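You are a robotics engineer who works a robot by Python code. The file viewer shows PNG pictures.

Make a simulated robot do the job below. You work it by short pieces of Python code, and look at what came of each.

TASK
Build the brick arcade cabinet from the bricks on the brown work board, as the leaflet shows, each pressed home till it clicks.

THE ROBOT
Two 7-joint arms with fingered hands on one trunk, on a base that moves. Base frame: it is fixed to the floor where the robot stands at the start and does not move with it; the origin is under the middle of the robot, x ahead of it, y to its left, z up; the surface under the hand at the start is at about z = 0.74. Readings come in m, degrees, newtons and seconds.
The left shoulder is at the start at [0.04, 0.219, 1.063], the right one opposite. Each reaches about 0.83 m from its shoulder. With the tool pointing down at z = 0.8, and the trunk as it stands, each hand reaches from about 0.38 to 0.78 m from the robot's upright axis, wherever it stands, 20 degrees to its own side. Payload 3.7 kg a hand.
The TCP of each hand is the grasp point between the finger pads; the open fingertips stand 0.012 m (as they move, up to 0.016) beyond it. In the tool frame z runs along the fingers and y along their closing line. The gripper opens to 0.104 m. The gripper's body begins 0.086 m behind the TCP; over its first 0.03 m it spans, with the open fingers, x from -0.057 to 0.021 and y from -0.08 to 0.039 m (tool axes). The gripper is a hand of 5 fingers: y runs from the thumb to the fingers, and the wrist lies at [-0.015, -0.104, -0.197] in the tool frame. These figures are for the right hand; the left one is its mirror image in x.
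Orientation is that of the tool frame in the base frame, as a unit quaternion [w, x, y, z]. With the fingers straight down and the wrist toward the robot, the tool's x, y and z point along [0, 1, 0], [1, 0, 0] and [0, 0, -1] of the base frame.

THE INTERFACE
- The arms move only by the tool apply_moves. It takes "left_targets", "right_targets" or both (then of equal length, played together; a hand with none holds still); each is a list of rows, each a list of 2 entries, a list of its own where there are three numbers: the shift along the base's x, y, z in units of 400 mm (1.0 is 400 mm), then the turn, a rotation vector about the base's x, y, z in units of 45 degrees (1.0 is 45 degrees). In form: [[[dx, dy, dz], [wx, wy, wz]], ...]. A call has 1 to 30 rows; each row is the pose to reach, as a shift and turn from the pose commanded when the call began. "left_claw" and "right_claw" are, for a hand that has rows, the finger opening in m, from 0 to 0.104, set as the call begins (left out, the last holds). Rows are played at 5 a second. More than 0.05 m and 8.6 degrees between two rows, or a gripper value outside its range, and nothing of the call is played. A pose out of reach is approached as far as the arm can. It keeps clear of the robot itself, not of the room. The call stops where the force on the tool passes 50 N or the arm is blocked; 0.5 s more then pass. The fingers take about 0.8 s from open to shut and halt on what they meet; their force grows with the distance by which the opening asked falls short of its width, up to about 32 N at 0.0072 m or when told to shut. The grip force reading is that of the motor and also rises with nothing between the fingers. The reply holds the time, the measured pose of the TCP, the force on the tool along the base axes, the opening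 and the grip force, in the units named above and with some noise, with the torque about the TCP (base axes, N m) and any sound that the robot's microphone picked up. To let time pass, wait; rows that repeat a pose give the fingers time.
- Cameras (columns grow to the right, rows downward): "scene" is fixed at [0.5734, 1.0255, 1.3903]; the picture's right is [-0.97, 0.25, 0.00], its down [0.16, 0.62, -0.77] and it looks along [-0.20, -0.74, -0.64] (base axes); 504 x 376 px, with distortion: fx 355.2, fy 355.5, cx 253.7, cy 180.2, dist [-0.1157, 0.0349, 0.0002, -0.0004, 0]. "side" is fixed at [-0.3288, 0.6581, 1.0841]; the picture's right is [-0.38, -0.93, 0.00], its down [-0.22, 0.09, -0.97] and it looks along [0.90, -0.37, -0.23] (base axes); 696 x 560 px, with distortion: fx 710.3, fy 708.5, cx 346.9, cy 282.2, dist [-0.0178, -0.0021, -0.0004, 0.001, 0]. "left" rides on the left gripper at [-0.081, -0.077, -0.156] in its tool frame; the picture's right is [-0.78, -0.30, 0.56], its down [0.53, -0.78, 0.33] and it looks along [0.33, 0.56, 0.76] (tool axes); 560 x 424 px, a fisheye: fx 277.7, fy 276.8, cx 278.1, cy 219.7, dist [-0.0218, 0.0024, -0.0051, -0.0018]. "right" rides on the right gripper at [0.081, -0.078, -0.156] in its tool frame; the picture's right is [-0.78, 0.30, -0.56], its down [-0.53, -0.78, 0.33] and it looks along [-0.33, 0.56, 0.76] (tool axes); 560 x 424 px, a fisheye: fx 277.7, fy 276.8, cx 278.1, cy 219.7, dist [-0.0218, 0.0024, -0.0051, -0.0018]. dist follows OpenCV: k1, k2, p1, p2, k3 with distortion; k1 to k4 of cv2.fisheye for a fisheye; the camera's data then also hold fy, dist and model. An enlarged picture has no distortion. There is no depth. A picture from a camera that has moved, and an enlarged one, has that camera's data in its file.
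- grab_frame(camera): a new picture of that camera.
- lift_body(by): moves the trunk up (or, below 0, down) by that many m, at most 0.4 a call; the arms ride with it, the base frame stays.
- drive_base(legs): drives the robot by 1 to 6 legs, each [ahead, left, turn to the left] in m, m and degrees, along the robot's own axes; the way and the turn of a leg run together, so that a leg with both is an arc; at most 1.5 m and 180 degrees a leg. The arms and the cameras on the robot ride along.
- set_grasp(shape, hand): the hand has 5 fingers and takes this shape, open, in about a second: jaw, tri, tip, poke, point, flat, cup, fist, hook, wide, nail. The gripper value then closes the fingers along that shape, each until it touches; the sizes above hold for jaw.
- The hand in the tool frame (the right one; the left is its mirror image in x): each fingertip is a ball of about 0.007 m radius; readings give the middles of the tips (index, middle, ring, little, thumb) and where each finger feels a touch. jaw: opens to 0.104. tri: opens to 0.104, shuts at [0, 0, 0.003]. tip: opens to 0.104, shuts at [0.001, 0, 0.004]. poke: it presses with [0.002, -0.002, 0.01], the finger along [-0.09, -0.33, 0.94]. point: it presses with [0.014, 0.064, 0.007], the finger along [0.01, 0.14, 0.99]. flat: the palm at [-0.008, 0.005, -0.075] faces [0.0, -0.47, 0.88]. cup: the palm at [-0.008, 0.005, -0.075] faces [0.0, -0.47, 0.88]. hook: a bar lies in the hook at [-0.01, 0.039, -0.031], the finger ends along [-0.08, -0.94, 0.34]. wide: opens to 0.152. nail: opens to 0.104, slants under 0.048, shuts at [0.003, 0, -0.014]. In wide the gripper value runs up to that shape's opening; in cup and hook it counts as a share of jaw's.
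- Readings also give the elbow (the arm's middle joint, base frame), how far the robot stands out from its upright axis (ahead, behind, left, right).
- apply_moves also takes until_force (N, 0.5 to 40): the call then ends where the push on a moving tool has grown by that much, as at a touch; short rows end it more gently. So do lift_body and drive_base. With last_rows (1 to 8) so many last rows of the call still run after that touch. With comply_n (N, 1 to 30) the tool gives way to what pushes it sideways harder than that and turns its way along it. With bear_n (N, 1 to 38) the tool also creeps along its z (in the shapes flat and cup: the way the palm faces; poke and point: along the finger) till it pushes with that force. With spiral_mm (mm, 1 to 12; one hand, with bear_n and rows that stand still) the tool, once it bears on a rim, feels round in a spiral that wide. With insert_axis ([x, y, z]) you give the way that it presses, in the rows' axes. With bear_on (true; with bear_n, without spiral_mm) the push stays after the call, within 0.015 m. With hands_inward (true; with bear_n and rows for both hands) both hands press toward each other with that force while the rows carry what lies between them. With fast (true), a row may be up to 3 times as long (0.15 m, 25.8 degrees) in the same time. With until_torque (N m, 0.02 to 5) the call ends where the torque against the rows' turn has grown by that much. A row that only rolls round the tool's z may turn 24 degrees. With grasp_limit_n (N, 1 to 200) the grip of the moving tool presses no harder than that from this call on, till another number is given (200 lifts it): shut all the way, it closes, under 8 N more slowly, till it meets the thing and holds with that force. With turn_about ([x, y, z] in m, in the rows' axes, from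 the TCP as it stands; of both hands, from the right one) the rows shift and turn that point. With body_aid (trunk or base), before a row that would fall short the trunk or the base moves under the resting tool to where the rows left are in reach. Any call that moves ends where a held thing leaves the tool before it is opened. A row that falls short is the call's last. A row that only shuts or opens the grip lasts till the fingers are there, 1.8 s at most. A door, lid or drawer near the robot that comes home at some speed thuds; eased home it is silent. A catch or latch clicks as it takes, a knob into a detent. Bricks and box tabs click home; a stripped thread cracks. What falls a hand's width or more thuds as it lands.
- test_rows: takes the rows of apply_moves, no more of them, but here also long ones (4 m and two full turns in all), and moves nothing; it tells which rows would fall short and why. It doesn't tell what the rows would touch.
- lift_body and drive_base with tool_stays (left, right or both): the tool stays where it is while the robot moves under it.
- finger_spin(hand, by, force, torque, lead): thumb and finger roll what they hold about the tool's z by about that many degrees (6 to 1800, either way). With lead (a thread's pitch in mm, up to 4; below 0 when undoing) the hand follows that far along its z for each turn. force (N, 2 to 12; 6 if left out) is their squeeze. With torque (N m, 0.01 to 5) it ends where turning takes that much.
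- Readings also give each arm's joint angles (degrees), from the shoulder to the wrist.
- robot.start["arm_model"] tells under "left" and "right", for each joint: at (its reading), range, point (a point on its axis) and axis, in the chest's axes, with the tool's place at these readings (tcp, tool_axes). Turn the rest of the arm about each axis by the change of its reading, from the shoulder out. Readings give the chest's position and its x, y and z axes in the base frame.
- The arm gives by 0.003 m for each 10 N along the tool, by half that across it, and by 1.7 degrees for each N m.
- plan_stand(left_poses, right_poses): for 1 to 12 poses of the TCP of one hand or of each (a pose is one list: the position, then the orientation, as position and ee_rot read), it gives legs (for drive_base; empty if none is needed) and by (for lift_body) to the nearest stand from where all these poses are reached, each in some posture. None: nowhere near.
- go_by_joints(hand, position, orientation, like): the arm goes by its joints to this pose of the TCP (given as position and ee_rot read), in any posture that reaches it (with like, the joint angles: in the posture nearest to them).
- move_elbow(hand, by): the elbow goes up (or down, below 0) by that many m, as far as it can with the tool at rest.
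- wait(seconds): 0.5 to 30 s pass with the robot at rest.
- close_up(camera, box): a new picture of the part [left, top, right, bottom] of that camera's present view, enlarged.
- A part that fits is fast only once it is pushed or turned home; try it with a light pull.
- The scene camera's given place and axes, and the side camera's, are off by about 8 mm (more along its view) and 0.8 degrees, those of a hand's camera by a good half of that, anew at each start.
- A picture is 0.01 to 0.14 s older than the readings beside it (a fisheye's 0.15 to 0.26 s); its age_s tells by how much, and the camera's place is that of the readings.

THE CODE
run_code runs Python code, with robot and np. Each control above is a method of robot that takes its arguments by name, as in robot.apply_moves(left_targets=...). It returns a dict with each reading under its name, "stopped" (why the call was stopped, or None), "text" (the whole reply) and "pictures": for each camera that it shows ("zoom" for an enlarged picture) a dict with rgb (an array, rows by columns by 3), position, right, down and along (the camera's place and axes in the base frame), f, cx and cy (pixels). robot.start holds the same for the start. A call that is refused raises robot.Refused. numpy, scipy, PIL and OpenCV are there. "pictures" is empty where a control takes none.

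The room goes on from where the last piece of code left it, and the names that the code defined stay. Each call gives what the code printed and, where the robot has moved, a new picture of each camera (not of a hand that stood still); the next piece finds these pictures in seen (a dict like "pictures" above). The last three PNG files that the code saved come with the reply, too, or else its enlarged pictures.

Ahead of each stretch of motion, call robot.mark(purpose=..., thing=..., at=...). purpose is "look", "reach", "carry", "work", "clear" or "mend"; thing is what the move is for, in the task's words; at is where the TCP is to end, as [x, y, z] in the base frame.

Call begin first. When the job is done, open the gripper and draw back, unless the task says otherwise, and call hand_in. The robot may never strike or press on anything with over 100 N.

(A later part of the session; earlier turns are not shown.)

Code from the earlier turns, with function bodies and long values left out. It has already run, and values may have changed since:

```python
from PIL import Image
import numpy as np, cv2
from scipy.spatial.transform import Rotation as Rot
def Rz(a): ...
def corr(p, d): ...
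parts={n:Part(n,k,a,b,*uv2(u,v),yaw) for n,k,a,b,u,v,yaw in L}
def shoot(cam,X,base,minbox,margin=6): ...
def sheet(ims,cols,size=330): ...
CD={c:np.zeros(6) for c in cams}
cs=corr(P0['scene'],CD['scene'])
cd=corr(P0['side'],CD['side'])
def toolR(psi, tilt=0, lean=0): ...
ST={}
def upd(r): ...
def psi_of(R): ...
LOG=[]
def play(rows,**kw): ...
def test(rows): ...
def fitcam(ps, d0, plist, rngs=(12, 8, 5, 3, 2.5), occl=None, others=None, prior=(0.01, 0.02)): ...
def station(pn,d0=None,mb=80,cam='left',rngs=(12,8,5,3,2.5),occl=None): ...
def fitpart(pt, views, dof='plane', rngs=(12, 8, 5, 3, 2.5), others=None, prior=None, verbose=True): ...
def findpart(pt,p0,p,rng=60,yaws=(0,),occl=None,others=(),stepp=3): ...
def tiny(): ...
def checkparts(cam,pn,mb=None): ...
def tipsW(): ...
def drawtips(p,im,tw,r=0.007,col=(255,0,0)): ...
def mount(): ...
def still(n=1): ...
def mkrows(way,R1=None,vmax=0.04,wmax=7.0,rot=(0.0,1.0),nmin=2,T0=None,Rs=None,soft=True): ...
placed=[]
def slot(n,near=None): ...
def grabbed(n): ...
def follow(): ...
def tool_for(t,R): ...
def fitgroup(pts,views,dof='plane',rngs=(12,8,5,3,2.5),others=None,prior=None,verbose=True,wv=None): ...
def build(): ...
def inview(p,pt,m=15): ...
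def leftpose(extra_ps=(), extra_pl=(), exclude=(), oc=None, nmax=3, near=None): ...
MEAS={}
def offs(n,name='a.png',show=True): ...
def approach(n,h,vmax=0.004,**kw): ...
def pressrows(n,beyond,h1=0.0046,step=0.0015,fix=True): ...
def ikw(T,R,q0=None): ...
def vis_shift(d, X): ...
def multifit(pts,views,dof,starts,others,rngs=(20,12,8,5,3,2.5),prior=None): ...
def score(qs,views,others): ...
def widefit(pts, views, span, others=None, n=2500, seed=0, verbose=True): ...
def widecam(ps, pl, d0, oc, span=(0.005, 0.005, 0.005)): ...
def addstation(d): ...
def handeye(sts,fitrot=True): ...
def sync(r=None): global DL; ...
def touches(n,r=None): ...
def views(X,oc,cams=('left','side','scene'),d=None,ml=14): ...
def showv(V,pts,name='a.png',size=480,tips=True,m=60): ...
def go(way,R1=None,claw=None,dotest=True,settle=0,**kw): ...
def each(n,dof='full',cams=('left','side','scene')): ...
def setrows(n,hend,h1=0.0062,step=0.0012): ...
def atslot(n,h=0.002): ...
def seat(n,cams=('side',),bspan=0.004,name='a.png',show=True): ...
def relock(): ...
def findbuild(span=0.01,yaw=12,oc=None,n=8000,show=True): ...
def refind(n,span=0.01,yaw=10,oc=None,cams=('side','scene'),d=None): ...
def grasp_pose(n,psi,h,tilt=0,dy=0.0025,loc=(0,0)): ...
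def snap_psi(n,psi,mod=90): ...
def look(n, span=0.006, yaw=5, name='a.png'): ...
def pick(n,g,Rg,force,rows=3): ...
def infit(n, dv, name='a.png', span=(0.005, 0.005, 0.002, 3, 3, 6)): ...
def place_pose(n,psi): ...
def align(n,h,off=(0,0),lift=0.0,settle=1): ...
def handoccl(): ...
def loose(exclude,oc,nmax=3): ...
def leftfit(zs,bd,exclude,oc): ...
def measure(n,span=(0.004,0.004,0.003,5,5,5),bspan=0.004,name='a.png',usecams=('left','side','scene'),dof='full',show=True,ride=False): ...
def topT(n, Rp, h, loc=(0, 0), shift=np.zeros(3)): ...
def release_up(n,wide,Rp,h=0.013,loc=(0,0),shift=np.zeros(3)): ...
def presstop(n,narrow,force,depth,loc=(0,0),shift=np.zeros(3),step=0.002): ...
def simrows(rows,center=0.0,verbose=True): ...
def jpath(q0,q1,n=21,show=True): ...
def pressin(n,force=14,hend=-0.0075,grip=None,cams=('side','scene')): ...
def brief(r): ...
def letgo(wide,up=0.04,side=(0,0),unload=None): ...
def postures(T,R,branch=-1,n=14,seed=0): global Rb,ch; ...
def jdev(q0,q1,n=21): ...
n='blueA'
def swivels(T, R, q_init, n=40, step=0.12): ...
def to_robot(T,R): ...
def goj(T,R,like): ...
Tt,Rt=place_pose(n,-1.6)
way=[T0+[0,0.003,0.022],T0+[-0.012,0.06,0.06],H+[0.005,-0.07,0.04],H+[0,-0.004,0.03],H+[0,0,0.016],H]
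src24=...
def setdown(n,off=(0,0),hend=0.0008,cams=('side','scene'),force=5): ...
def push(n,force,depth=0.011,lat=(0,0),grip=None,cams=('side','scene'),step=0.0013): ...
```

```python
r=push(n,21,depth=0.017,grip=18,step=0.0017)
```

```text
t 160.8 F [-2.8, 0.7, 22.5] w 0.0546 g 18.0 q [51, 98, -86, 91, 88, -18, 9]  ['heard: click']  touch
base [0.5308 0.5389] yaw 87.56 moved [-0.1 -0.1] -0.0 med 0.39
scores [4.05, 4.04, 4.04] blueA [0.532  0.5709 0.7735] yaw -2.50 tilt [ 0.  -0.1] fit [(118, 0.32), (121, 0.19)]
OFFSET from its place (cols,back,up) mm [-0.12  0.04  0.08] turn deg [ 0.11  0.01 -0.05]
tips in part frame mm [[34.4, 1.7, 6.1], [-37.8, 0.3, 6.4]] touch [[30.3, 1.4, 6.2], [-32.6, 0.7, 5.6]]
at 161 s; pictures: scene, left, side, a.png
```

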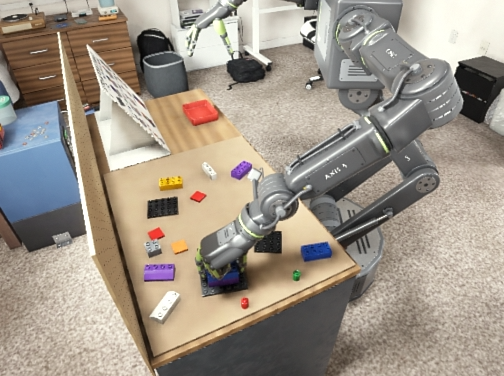

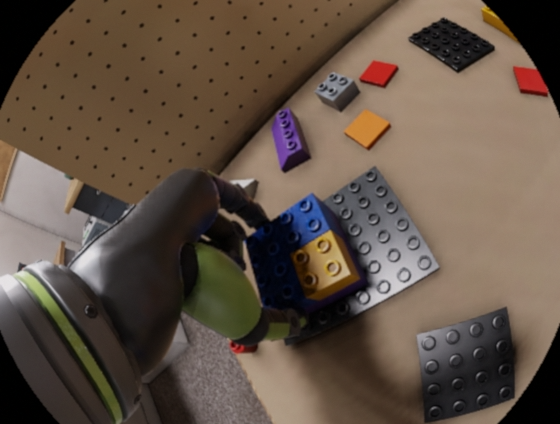

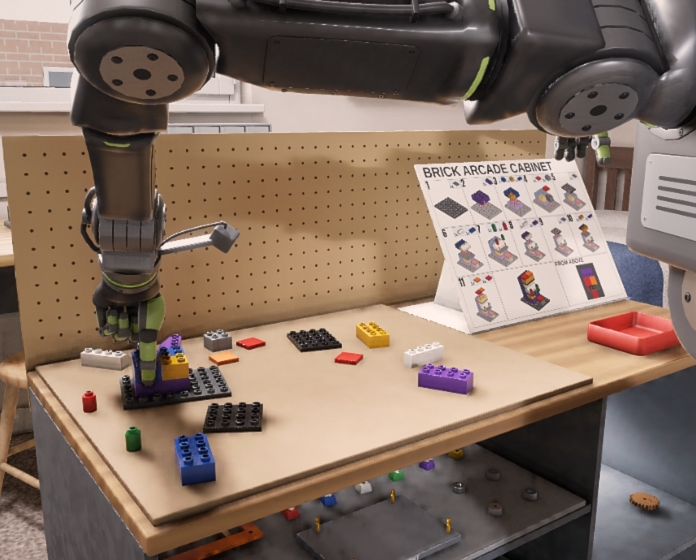

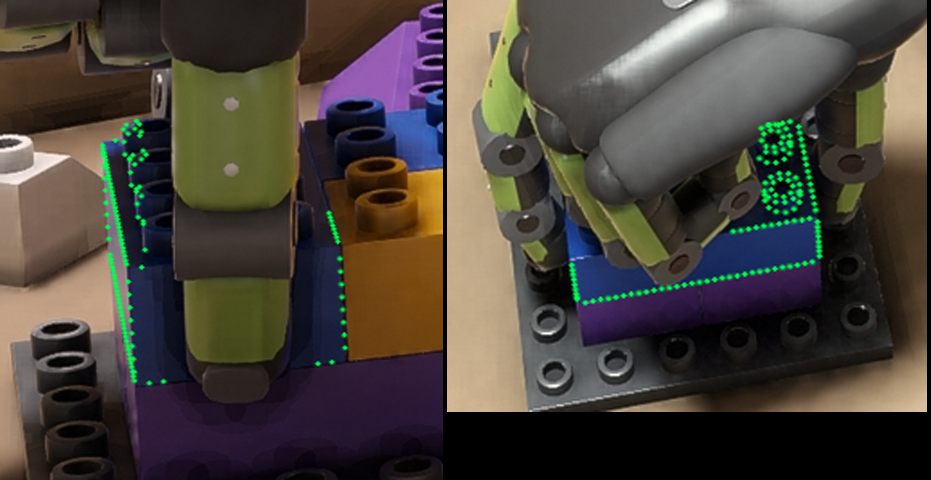

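```python
placed.append('blueA'); relock()
robot.mark(purpose='clear',thing='blue 2x4 brick',at=(ST['T']+[0,0,0.04]).round(4).tolist())
r=letgo(0.076,0.04,(0.005,-0.005))
n='grey'; g,Rg=grasp_pose(n,snap_psi(n,13),0.013,tilt=15,dy=0.002)
robot.mark(purpose='reach',thing='grey 2x2 brick',at=g.round(4).tolist())
T0=ST['T'].copy(); way=[T0+[0.04,-0.035,0.004],g+[-0.025,0.015,0.05],g+[0,-0.002,0.026]]
o=simrows(mkrows(way,Rg))
r=go(way,Rg,claw=0.042,settle=2)
dv,dyaw=look(n)
```

```text
t 161.5 F [1.2, 0.5, 6.2] w 0.0549 g 17.8 q [51, 99, -86, 92, 88, -18, 9]    touch
t 163.1 F [-0.2, 0.3, 0.5] w 0.073 g 0.1 q [53, 102, -81, 95, 88, -25, 10]    
elbow z [1.16, 1.15, 1.15, 1.13, 1.11, 1.09, 1.07, 1.06, 1.06, 1.06, 1.06, 1.06] end [ 59.  64. -73.  81.  39. -63.  52.] maxerr 0.0
t 166.0 F [-0.8, -0.3, -0.2] w 0.0421 g 0.0 q [60, 64, -74, 81, 40, -63, 53]    
   T [0.6771 0.4474 0.7899] err mm [ 0.4 -2.  -0.3] roterr [-0.02  0.1  -0.09] elbow [0.3242, 0.5162, 1.0624]
fixed cams: moved [ 0.1 -0. ] 0.1 med 0.35
hand cam: part seen at [-1.   1.5 -0.3] -0.0 med 0.44
at 166 s; pictures: scene, left, side, a.png
```

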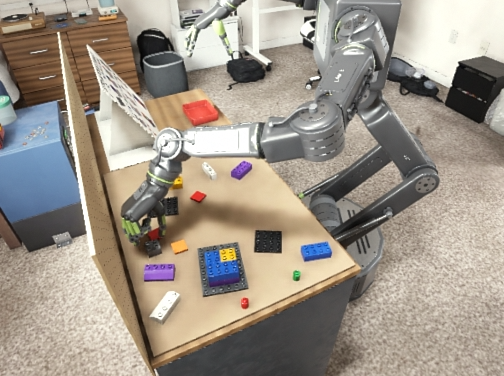

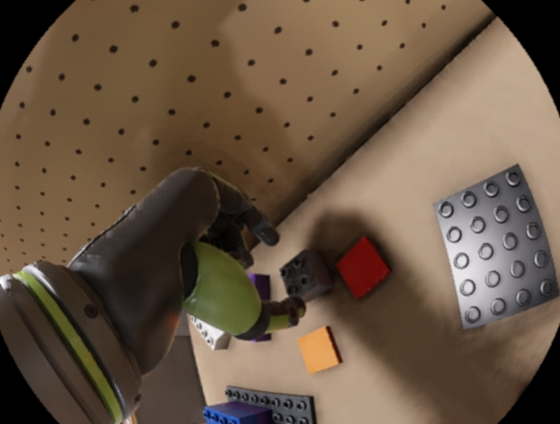

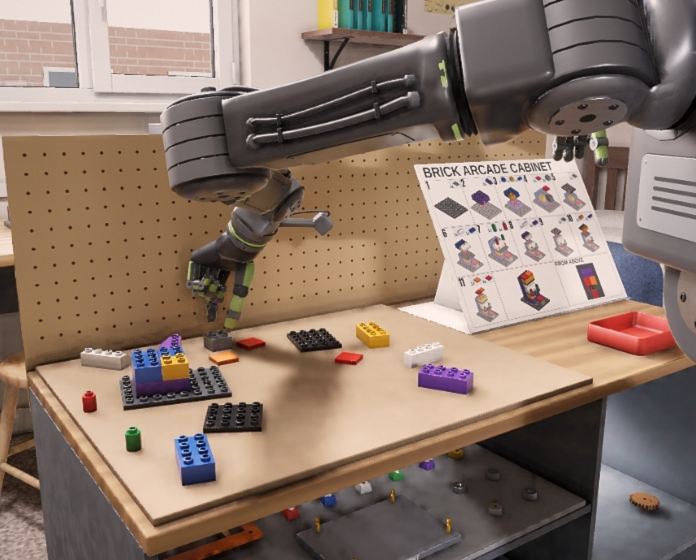

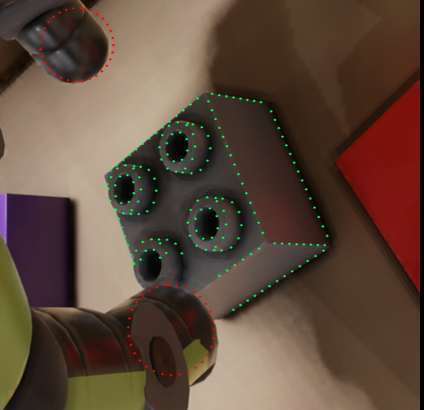

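```python
findbuild(0.004,3,show=False)
g=g+dv*[1,1,0.5]
r=pick(n,g,Rg,12,rows=5); LOG.append(r); infit(n,dv*[1,1,0.5],'b.png')
Tt,Rt=place_pose(n,-2); print(Tt,psi_of(Rt))
T0=ST['T'].copy(); H=Tt+[0,0,0.011]
way=[T0+[-0.003,0,0.02],T0+[-0.04,0.005,0.035],H+[0.03,-0.008,0.022],H+[0.002,0,0.009],H]
o=simrows(mkrows(way,Rt))
robot.mark(purpose='carry',thing='grey 2x2 brick',at=Tt.round(4).tolist())
r=go(way,Rt,settle=2); follow()
e,er=measure(n); touches(n)
```

```text
base [0.5297 0.539 ] yaw 87.71 moved [-1.   0.1] 0.2 med 0.32
t 167.3 F [-0.3, 0.8, 0.5] w 0.0421 g 0.1 q [58, 63, -75, 79, 38, -59, 55]    
   T [0.6747 0.4536 0.7631] err mm [-0.9  0.7 -0.9] roterr [ 0.24 -0.07  0.03] elbow [0.3219, 0.5126, 1.048]
t 169.5 F [0.5, -0.2, -0.2] w 0.0281 g 12.1 q [58, 63, -75, 79, 38, -59, 55]    touch
[-0.0016, 0.0209, 0.0045] [-0.0001, -0.02, 0.0035]
grey [0.6754 0.4527 0.7486] yaw 13.08 tilt [0.7 0.5] fit [(150, 0.51)]
tips in part frame mm [[20.4, 0.5, 10.4], [-20.6, 1.6, 11.1]] touch [[17.0, 1.1, 11.2], [-15.3, 1.5, 11.8]]
[0.52722873 0.49189026 0.76898574] -2.156746006538045
elbow z [1.05, 1.06, 1.07, 1.08, 1.1, 1.12, 1.13, 1.13, 1.13, 1.13, 1.13] end [ 48.  93. -81. 112.  29. -43.  62.] maxerr 0.0
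t 172.2 F [0.6, -1.0, -0.4] w 0.0279 g 12.1 q [46, 93, -79, 112, 29, -44, 62]    touch
   T [0.5271 0.4917 0.7798] err mm [-0.2 -0.2 -0.1] roterr [-0.03  0.04  0.19] elbow [0.2039, 0.59, 1.1291]
base [0.5297 0.5391] yaw 87.72 moved [0. 0.] 0.0 med 0.34
left cam shift [ 1.7 -1.5  0.6] med 0.48 n 652
scores [3.81, 3.81, 3.81] grey [0.5296 0.4896 0.7652] yaw -2.36 tilt [-0.2  0.4] fit [(156, 0.71), (93, 0.55), (151, 0.48)]
OFFSET from its place (cols,back,up) mm [ 1.86 -1.4  11.  ] turn deg [-0.37 -0.18 -0.08]
tips in part frame mm [[18.3, 1.7, 10.2], [-22.6, 2.6, 11.0]] touch [[14.6, 2.4, 11.4], [-17.4, 2.6, 11.2]]
at 172 s; pictures: scene, left, side, b.png, a.png
```

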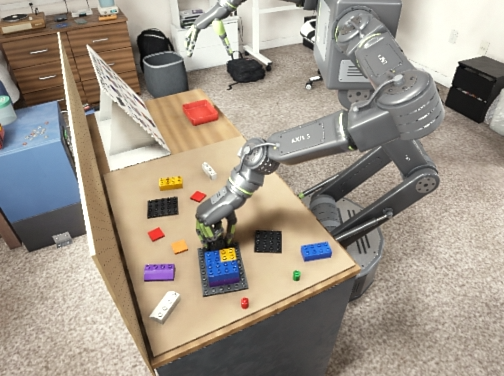

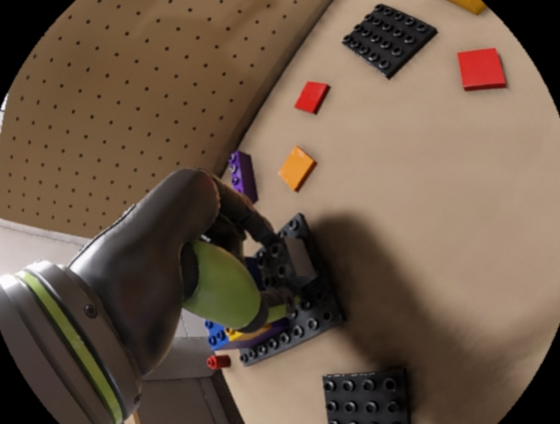

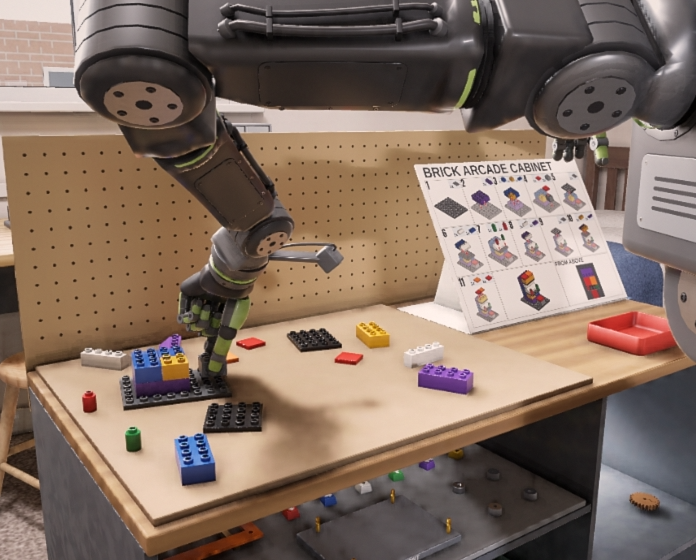

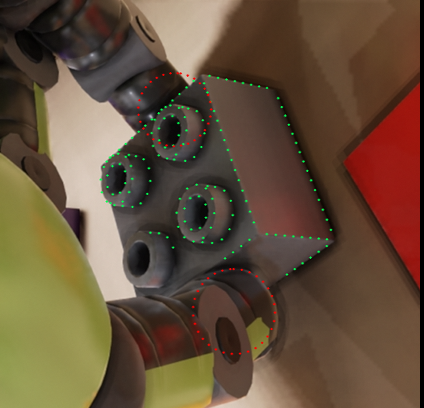

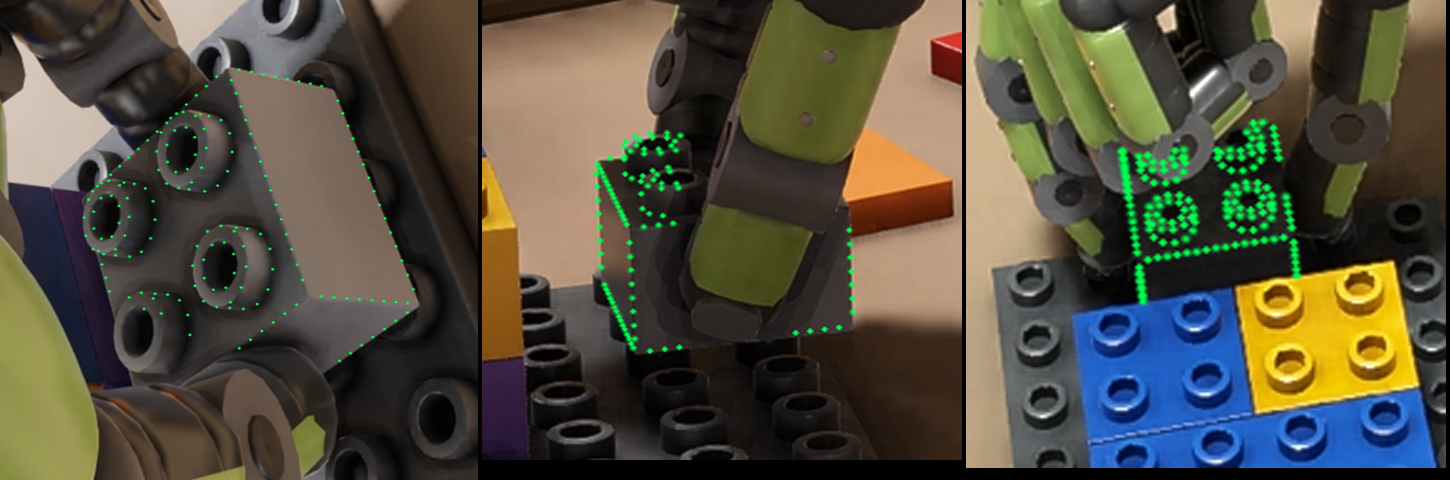

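```python
robot.mark(purpose='work',thing='grey 2x2 brick (press home)',at=Tt.round(4).tolist())
e,er=setdown(n)
ok=np.abs(e[:2]).max()<0.0005 and e[2]<0.0038
if ok:
    sh=vis_shift(MEAS['d'],ST['T'])-ST['T']
    Rp=toolR(parts['base'].yaw-90,6)
    r=release_up(n,0.042,Rp,shift=sh)
    e,er=measure(n,span=(0.002,0.002,0.002,3,3,3),usecams=('side','left'),ride=True,name='b.png')
```

```text
t 174.5 F [-0.1, 0.5, 1.8] w 0.0279 g 12.5 q [45, 93, -80, 112, 27, -44, 63] stopped in row 8 (left hand): the force on the tool changed by as much as was asked; the c   touch
TCP from seated pose [2.2 0.9 5.1]
base [0.5297 0.539 ] yaw 87.72 moved [ 0. -0.] -0.0 med 0.35
scores [3.7, 3.7, 3.7] grey [0.5284 0.4921 0.7583] yaw -2.57 tilt [0.1 0.5] fit [(101, 0.3), (122, 0.48)]
OFFSET from its place (cols,back,up) mm [0.51 1.06 4.08] turn deg [-0.51  0.03 -0.29]
tips in part frame mm [[19.5, 2.6, 11.8], [-20.9, 2.3, 12.0]] touch [[16.5, 2.8, 12.3], [-16.4, 2.1, 12.0]]
at 175 s; pictures: scene, left, side, a.png
```

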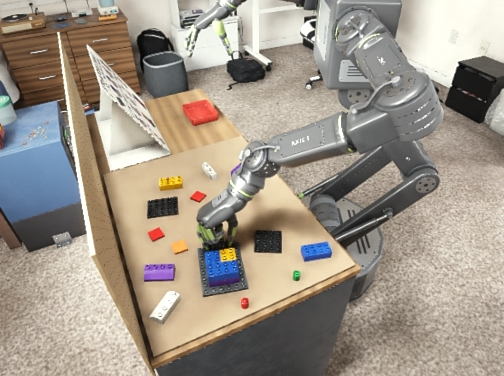

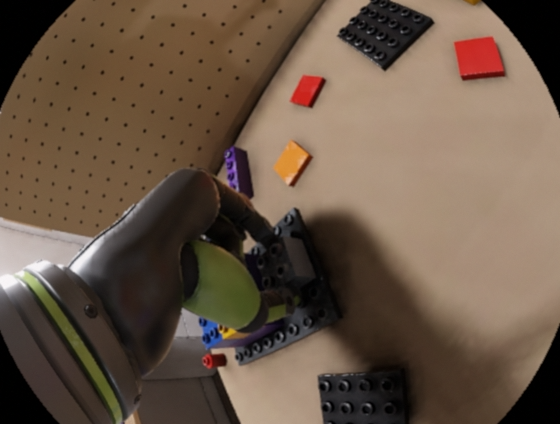

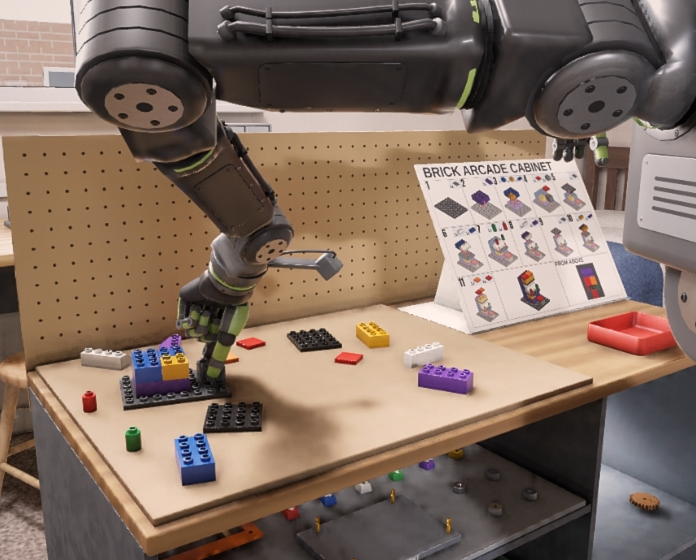

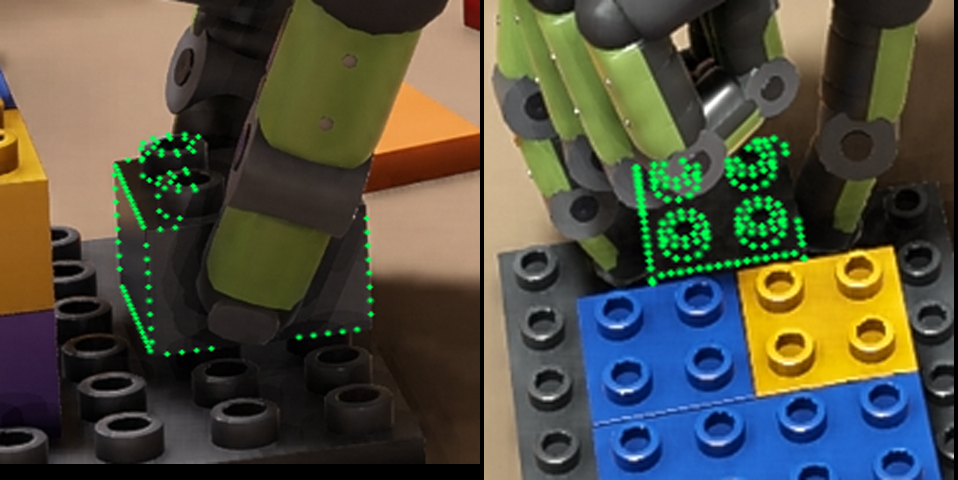

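```python
src25=r'''
def nudge(n,e,er,gain=1.3,down=0.0015,cams=('side','scene')):
    Rm=parts['base'].R@Rz(-np.pi/2); o=-gain*(Rm@np.array([e[0],e[1],0])); w=-er[2]/45
    rows=[[[o[0]*u/0.4,o[1]*u/0.4,z/0.4],[0,0,w*u]] for u,z in((0.5,0.0003),(1,0.0),(1,-down*0.5),(1,-down))]
    r=play(rows); sync(r); atslot(n,0.0033)
    e,er=measure(n,span=(0.003,0.003,0.002,4,4,3),usecams=cams,ride=True); touches(n); return e,er
'''
open('nu.py','w').write(src25); exec(src25)
e,er=nudge(n,e,er)
```

```text
t 175.4 F [0.4, 1.2, 3.0] w 0.0278 g 12.3 q [45, 93, -80, 112, 27, -44, 64]    touch
base [0.5294 0.5387] yaw 87.75 moved [-0.3 -0.4] 0.0 med 0.34
scores [3.49, 3.49, 3.49] grey [0.5275 0.4907 0.7576] yaw -2.32 tilt [ 0.  -0.4] fit [(100, 0.31), (132, 0.41)]
OFFSET from its place (cols,back,up) mm [-0.07  0.01  3.41] turn deg [ 0.45  0.06 -0.07]
tips in part frame mm [[18.2, 2.3, 10.0], [-22.2, 2.3, 10.2]] touch [[14.8, 3.4, 10.6], [-17.6, 2.2, 10.1]]
at 175 s; pictures: scene, side, a.png
```

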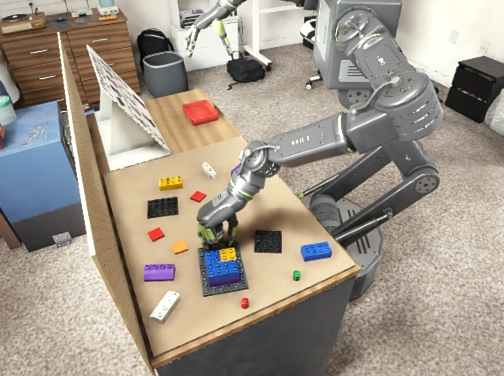

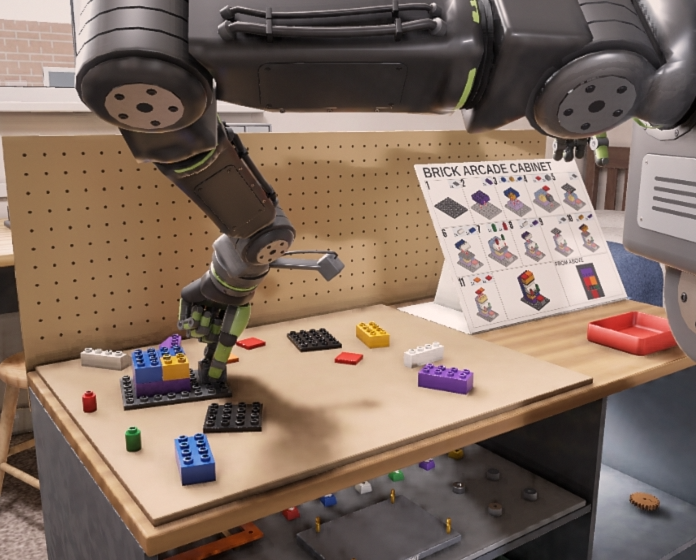

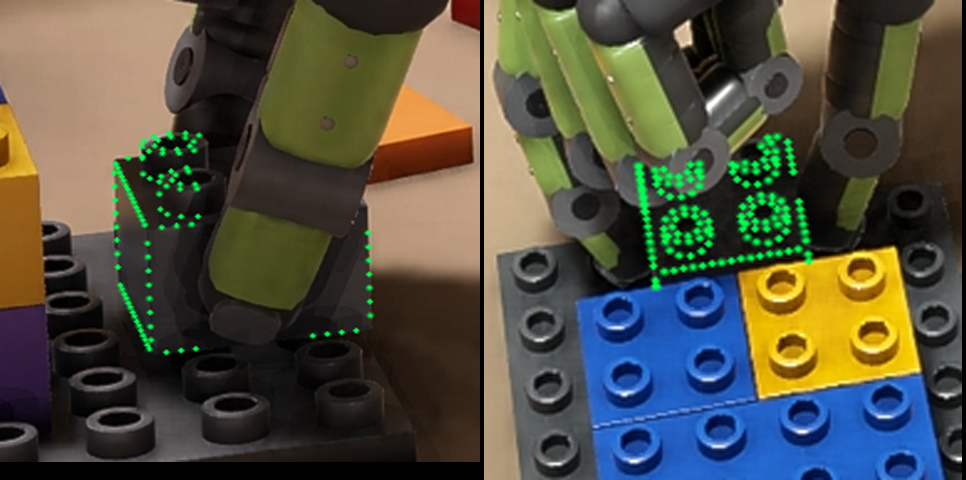

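```python
sh=np.array([-0.001,0.001,0.0])
Rp=toolR(parts['base'].yaw-90,5)
r=release_up(n,0.042,Rp,shift=sh)
e,er=measure(n,span=(0.002,0.002,0.002,3,3,3),usecams=('side','left'),ride=True,name='b.png')
if np.abs(e[:2]).max()<0.0006 and e[2]<0.0038:
    sh=vis_shift(MEAS['d'],ST['T'])-ST['T']
    r=presstop(n,0.003,16,0.008,shift=sh)
    e,er=seat(n,cams=('side','scene'))
```

```text
t 178.3 F [-0.7, -0.4, 0.0] w 0.0428 g 0.0 q [46, 98, -77, 110, 47, -32, 52]    
base [0.5294 0.5387] yaw 87.76 moved [0. 0.] 0.0 med 0.34
left cam shift [ 1.5 -1.6  0.9] med 0.56 n 732
scores [3.9, 3.9, 3.9] grey [0.5275 0.4906 0.7575] yaw -2.15 tilt [ 0.2 -0.1] fit [(127, 0.37), (195, 0.93)]
OFFSET from its place (cols,back,up) mm [-0.05 -0.09  3.34] turn deg [0.1  0.17 0.08]
t 180.4 F [-0.3, 0.5, 0.1] w 0.0052 g 0.1 q [46, 98, -77, 110, 47, -32, 52]    
t 182.8 F [-0.1, 1.4, 3.4] w 0.0057 g 11.9 q [45, 97, -77, 108, 45, -31, 54] stopped in row 10 (left hand): the force on the tool changed by as much as was asked; the    
tips above top mm [-1.6  1.   3.8] [-0.0021, 0.0034, 0.0024] [0.002, -0.0061, 0.0008]
base [0.5318 0.5387] yaw 87.93 moved [2.3 0.1] 0.2 med 0.35
scores [2.95, 3.01, 3.01] grey [0.5292 0.4896 0.7547] yaw -2.53 tilt [5.1 7.4] fit [(100, 0.62), (75, 1.0)]
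OFFSET from its place (cols,back,up) mm [-0.8  -1.25  0.49] turn deg [-7.66  4.85 -0.13]
at 183 s; pictures: scene, left, side, b.png, a.png
```

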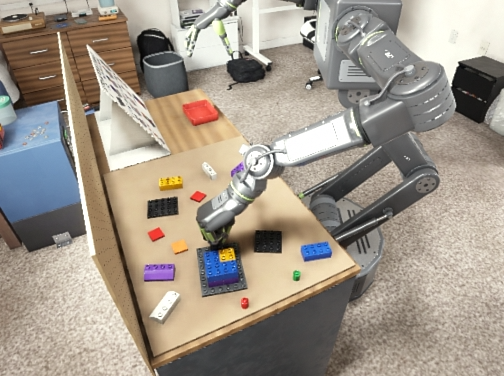

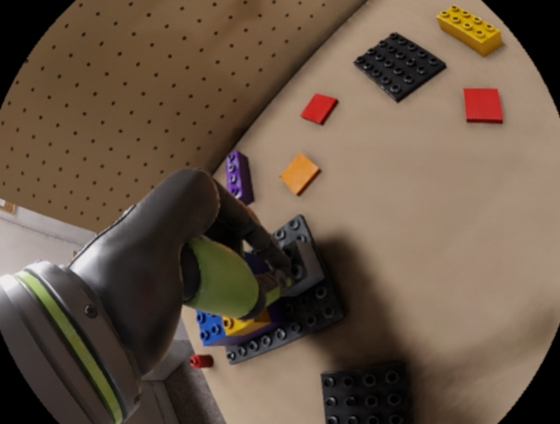

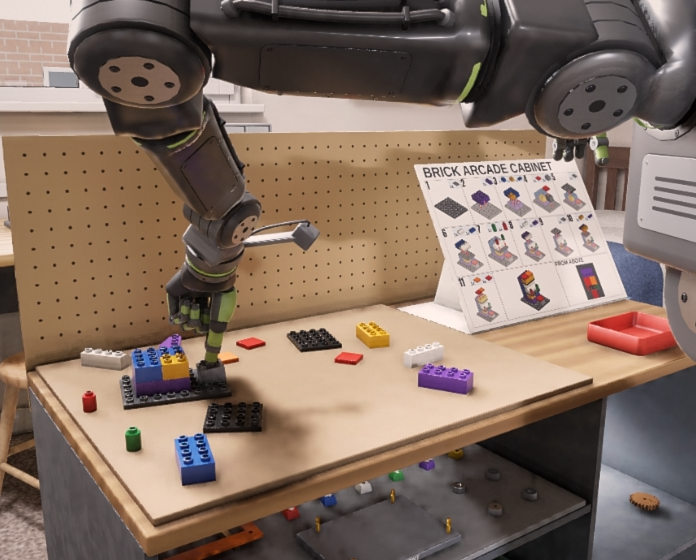

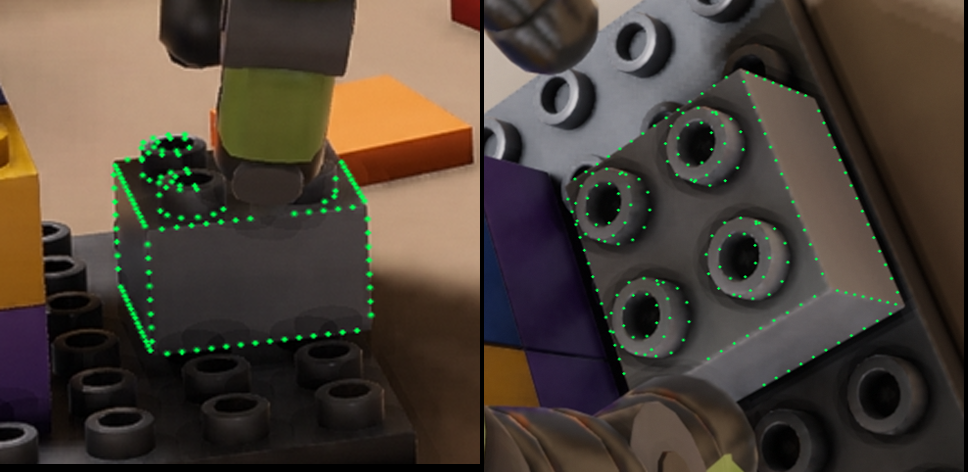

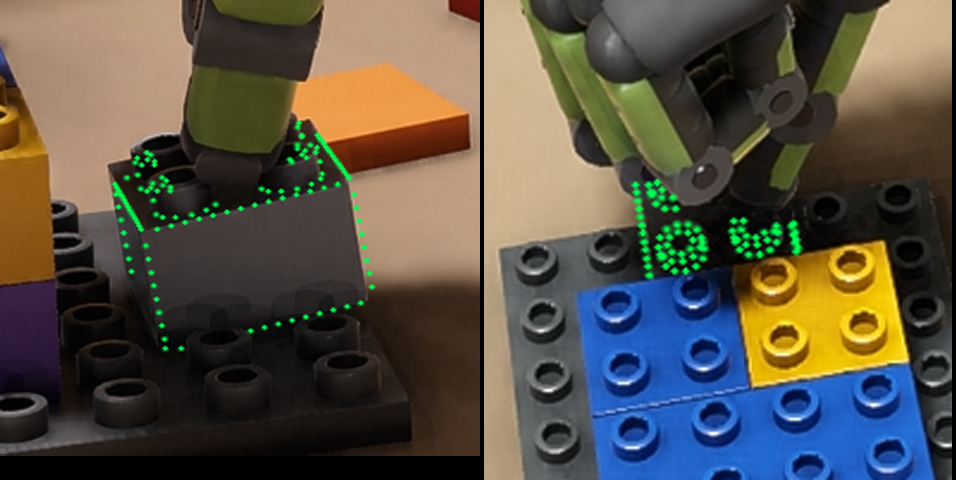

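```python
atslot(n,0.002); q=parts[n]; Rm=parts['base'].R@Rz(-np.pi/2)
dR=Rot.from_rotvec(Rm@np.radians([-7,-3,0])).as_matrix(); q.R=dR@q.R
e,er=measure(n,span=(0.002,0.002,0.002,5,7,4),usecams=('side','left','scene'),ride=True); touches(n)
c=q.world(np.array([[x,y,0] for x in(-0.0157,0.0157) for y in(-0.0157,0.0157)])); print((((c-slot(n)[0])@Rm)*1000).round(1))
```

```text
base [0.5318 0.5387] yaw 87.93 moved [-0.  0.] 0.0 med 0.34
left cam shift [ 2.2 -1.4  0.3] med 0.48 n 726
scores [4.02, 4.04, 4.04] grey [0.5301 0.4905 0.756 ] yaw -2.11 tilt [0.7 6.9] fit [(132, 0.36), (113, 0.72), (79, 0.57)]
OFFSET from its place (cols,back,up) mm [ 0.04 -0.27  1.82] turn deg [-6.94  0.41 -0.02]
tips in part frame mm [[-2.4, -3.1, 28.0], [-11.9, 0.6, 30.3]] touch []
[[-15.7 -15.8   3.8]
 [-15.7  15.3   0. ]
 [ 15.7 -15.9   3.6]
 [ 15.7  15.3  -0.2]]
at 183 s; pictures: a.png
```

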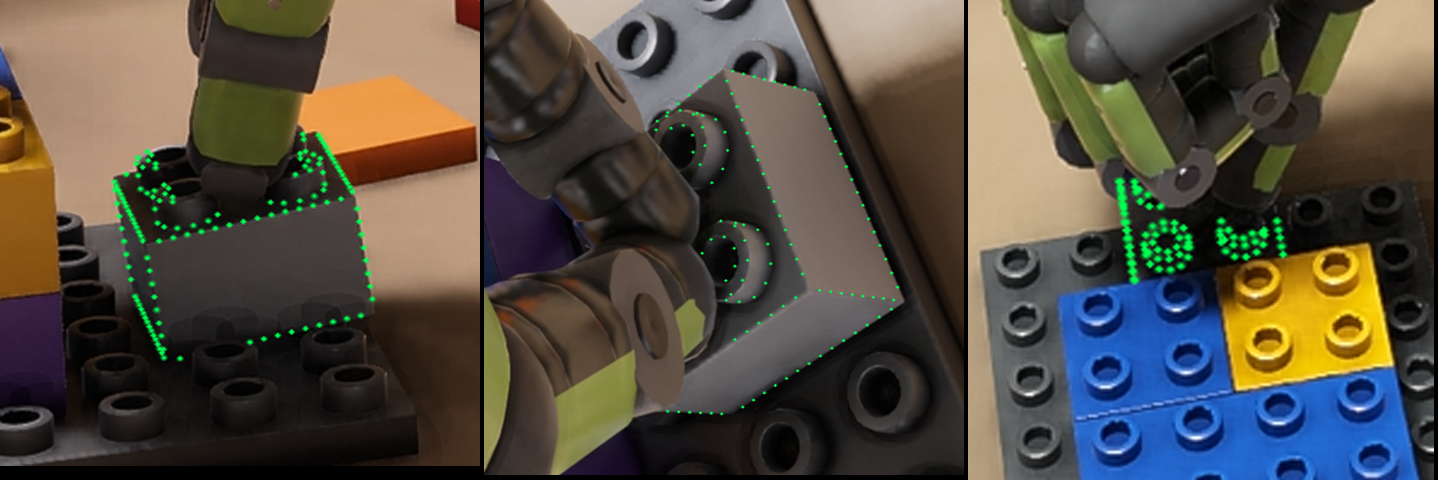

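```python
sh=vis_shift(MEAS['d'],ST['T'])-ST['T']
Rp=toolR(parts['base'].yaw-90,0)
T1=topT(n,Rp,0.0105,shift=sh)+Rm@np.array([0.001,-0.0075,0]); T0=ST['T'].copy()
r=go([T0+[0,0,0.0055],T1],Rp,claw=0.009,vmax=0.005,soft=False); print(ST['left_fingertips'][0],ST['left_fingertips'][4]); touches(n)
rows=[[[0,0,-0.0018*i/0.4],[0,0,0]] for i in range(1,11)]
r=play(rows,until_force=16); sync(r)
atslot(n,0.0005); e,er=measure(n,span=(0.001,0.001,0.002,6,6,2),usecams=('side','scene'),ride=True); touches(n)
```

```text
t 184.0 F [0.0, -0.1, 1.0] w 0.0094 g 0.0 q [44, 97, -76, 107, 56, -27, 46]    
   T [0.5303 0.4849 0.7934] err mm [ 1.7  0.2 -0.6] roterr [-0.06  0.24 -0.33] elbow [0.1899, 0.5915, 1.1499]
[-0.0015, 0.0122, 0.0037] [-0.0006, -0.012, 0.0033]
tips in part frame mm [[12.4, -11.2, 32.6], [-11.8, -10.2, 33.1]] touch []
t 186.5 F [-0.2, -0.2, 4.3] w 0.0059 g 0.1 q [44, 96, -76, 106, 54, -26, 48] stopped in row 10 (left hand): the force on the tool changed by as much as was asked; the  ['heard: click']  touch
base [0.5329 0.5376] yaw 88.66 moved [ 1.2 -1.1] 0.7 med 0.36
scores [3.81, 3.87, 3.87] grey [0.5313 0.4897 0.7545] yaw -1.41 tilt [ 0.4 -0.5] fit [(136, 0.33), (109, 0.56)]
OFFSET from its place (cols,back,up) mm [-0.52  0.06  0.32] turn deg [ 0.53  0.41 -0.06]
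tips in part frame mm [[12.8, -9.2, 28.4], [-13.0, -7.4, 30.2]] touch [[10.1, -7.8, 22.5], [-12.9, -6.5, 20.8]]
at 187 s; pictures: scene, left, side, a.png
```

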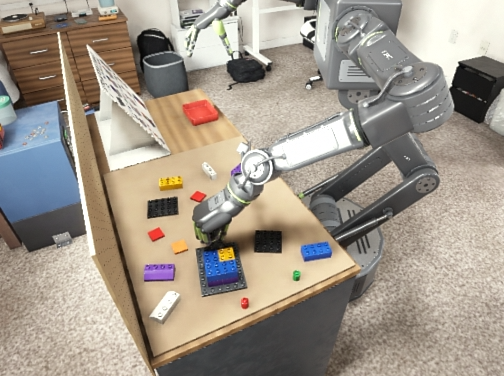

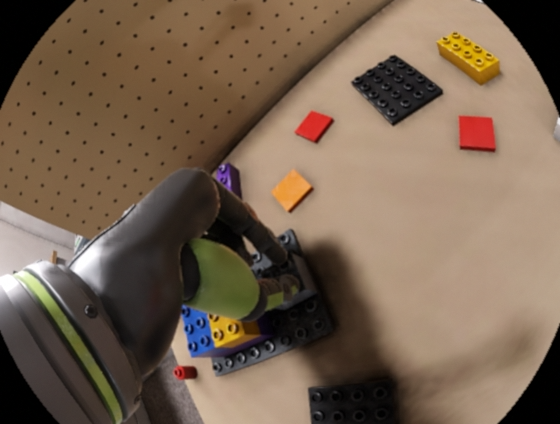

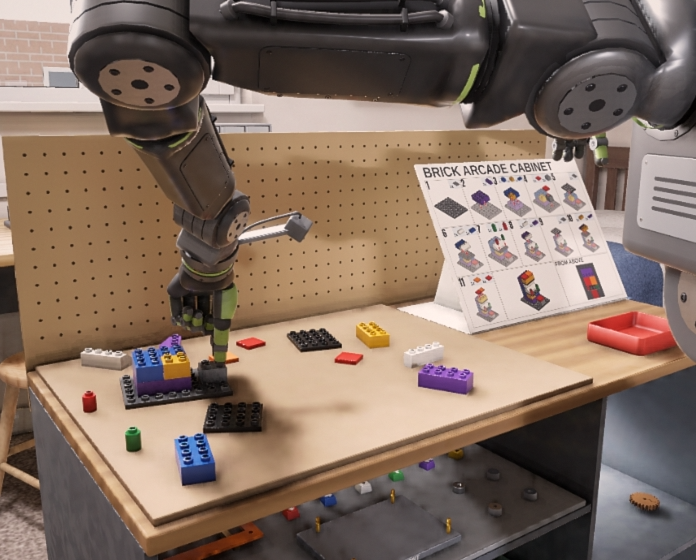

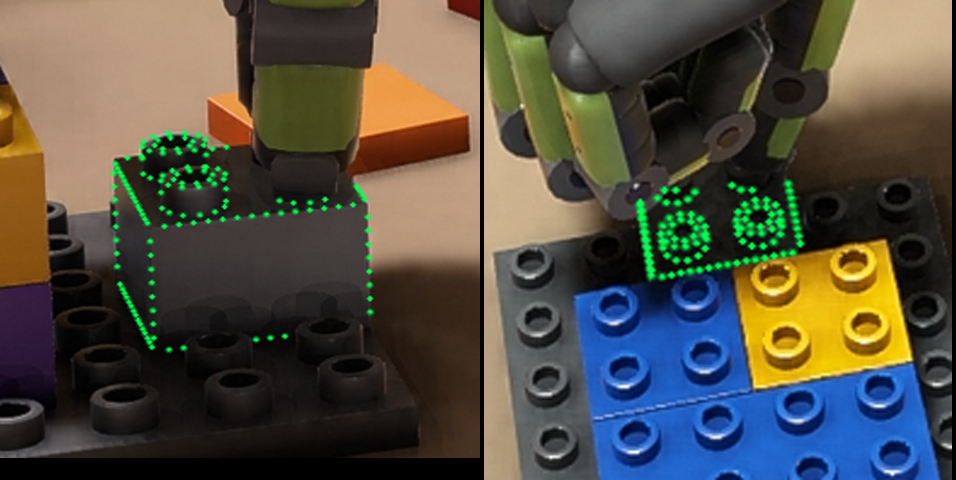

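```python
placed.append('grey'); relock()
n='redA'; Rg=toolR(snap_psi(n,21)); q=parts[n]
robot.mark(purpose='reach',thing='red 2x2 tile',at=(q.t+[0,0,0.008]).round(4).tolist())
T0=ST['T'].copy()
r=go([T0+[0,-0.002,0.014],T0+[0.04,-0.035,0.03],q.t+[-0.035,0.01,0.062]],Rg,soft=False,rot=(0.15,1))
r=upd(robot.set_grasp(shape='nail',hand='left')); sync(); print(r['left_fingertips'])
r=go([q.t+[-0.003,0,0.04],q.t+[0,0,0.03]],Rg,claw=0.042,settle=2); print(r['left_fingertips'])
dv,dyaw=look(n)
tw=tipsW()[[0,4]]-dv
zs_=shoot('side',np.vstack([tw,tw+[0,0.03,0.03]]),cd,70,18); zc_=shoot('scene',tw,cs,50,14)
Image.fromarray(sheet([drawtips(corr(zs_,CD['side']),zs_['rgb'].copy(),tw),drawtips(corr(zc_,CD['scene']),zc_['rgb'].copy(),tw)],2,600)[:490]).save('b.png')
```

```text
t 188.8 F [-0.9, 0.1, 0.3] w 0.011 g 0.1 q [52, 72, -66, 97, 42, -63, 71]    
   T [0.6335 0.4116 0.8078] err mm [ 1.7 -1.9 -2. ] roterr [0.35 0.08 0.15] elbow [0.287, 0.5479, 1.0685]
[[0.0009, 0.0553, 0.0036], [0.008, -0.0037, -0.0477], [0.0248, -0.0069, -0.055], [0.0353, -0.0085, -0.0616], [0.0006, -0.0572, 0.0019]]
t 191.8 F [-0.3, 0.0, -0.5] w 0.0417 g 0.1 q [52, 65, -66, 86, 41, -60, 68]    
   T [0.6646 0.4038 0.7774] err mm [-2.1  0.3 -0.4] roterr [-0.52 -0.24  0.05] elbow [0.3078, 0.5245, 1.0462]
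[[-0.0025, 0.0281, -0.0144], [0.009, -0.0038, -0.0472], [0.0248, -0.0069, -0.055], [0.0363, -0.0082, -0.0613], [-0.0019, -0.0294, -0.0152]]
fixed cams: moved [ 0.3 -0.1] -0.2 med 0.21
hand cam: part seen at [-2.5  0.3 -1.7] 0.1 med 0.40
at 192 s; pictures: scene, left, side, a.png, b.png
```

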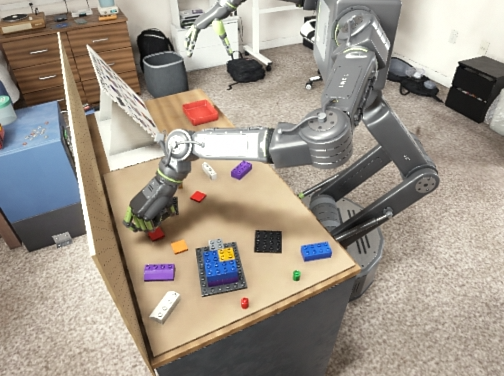

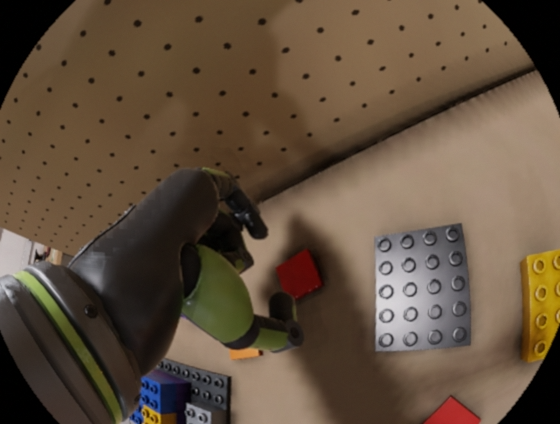

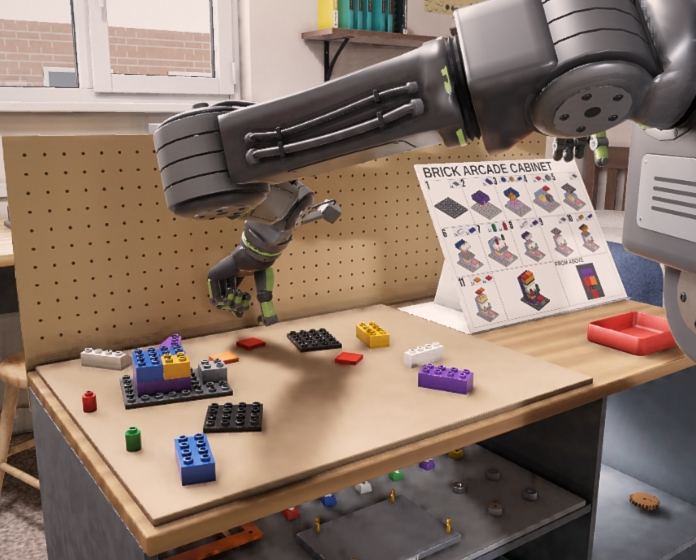

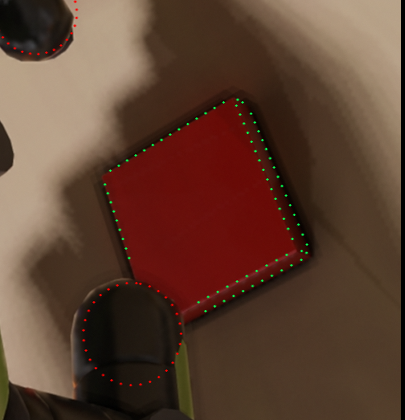

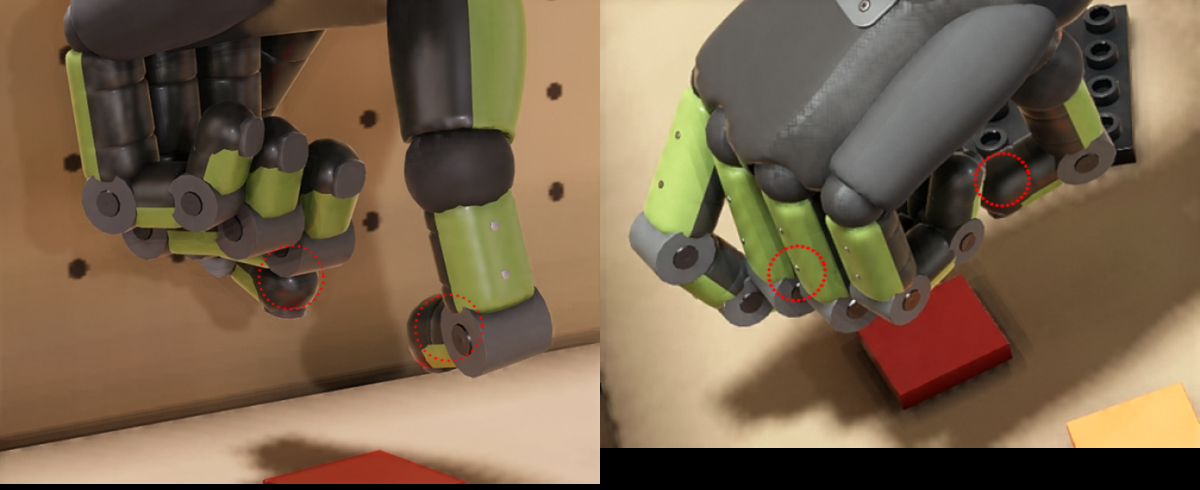

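```python
src26=r'''
def nail_pose(n,psi,tilt,offx=0.0,h=0.007):
    q=parts[n]; Rg=toolR(psi,tilt); tp=np.array(ST['left_fingertips']); mid=(tp[0]+tp[4])/2
    return q.t+toolR(psi)[:,0]*offx+[0,0,h]-Rg@mid,Rg
'''
open('np_.py','w').write(src26); exec(src26)
g,Rg=nail_pose(n,snap_psi(n,21),12,offx=-0.005); g=g+dv; print(g)
r=go([g+[0,0,0.016],g+[0,0,0.005]],Rg,vmax=0.012,rot=(0,0.6),soft=False)
rows=[[[0,0,-0.0015*i/0.4],[0,0,0]] for i in range(1,8)]
r=play(rows,until_force=3); sync(r); print(ST['T']-g)
q.t=q.t+dv; touches(n); V=views(q.corners(),handoccl(),('left',),ml=25); q.t=q.t-dv
V2=views(q.corners(),handoccl(),('side',))
Image.fromarray(sheet([V[0][0]['rgb'],V2[0][0]['rgb'][100:460,150:550]],2,500)).save('a.png')
```

```text
[0.66475387 0.4042465  0.73910818]
t 193.7 F [-0.3, 0.8, -0.1] w 0.0417 g 0.1 q [55, 58, -72, 81, 33, -68, 67]    
   T [0.6675 0.4057 0.7463] err mm [2.7 1.4 2.2] roterr [ 0.23  0.02 -0.24] elbow [0.3361, 0.4922, 1.0272]
t 195.5 F [0.0, -1.0, 2.2] w 0.0417 g 0.2 q [54, 57, -72, 80, 33, -67, 67] stopped in row 6 (left hand): the force on the tool changed by as much as was asked; the c   touch
[0.00239507 0.00092373 0.00244548]
tips in part frame mm [[31.1, -3.9, 9.0], [-26.2, -4.7, 9.8]] touch [[27.0, -6.1, 0.7]]
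at 195 s; pictures: scene, left, side, a.png
```

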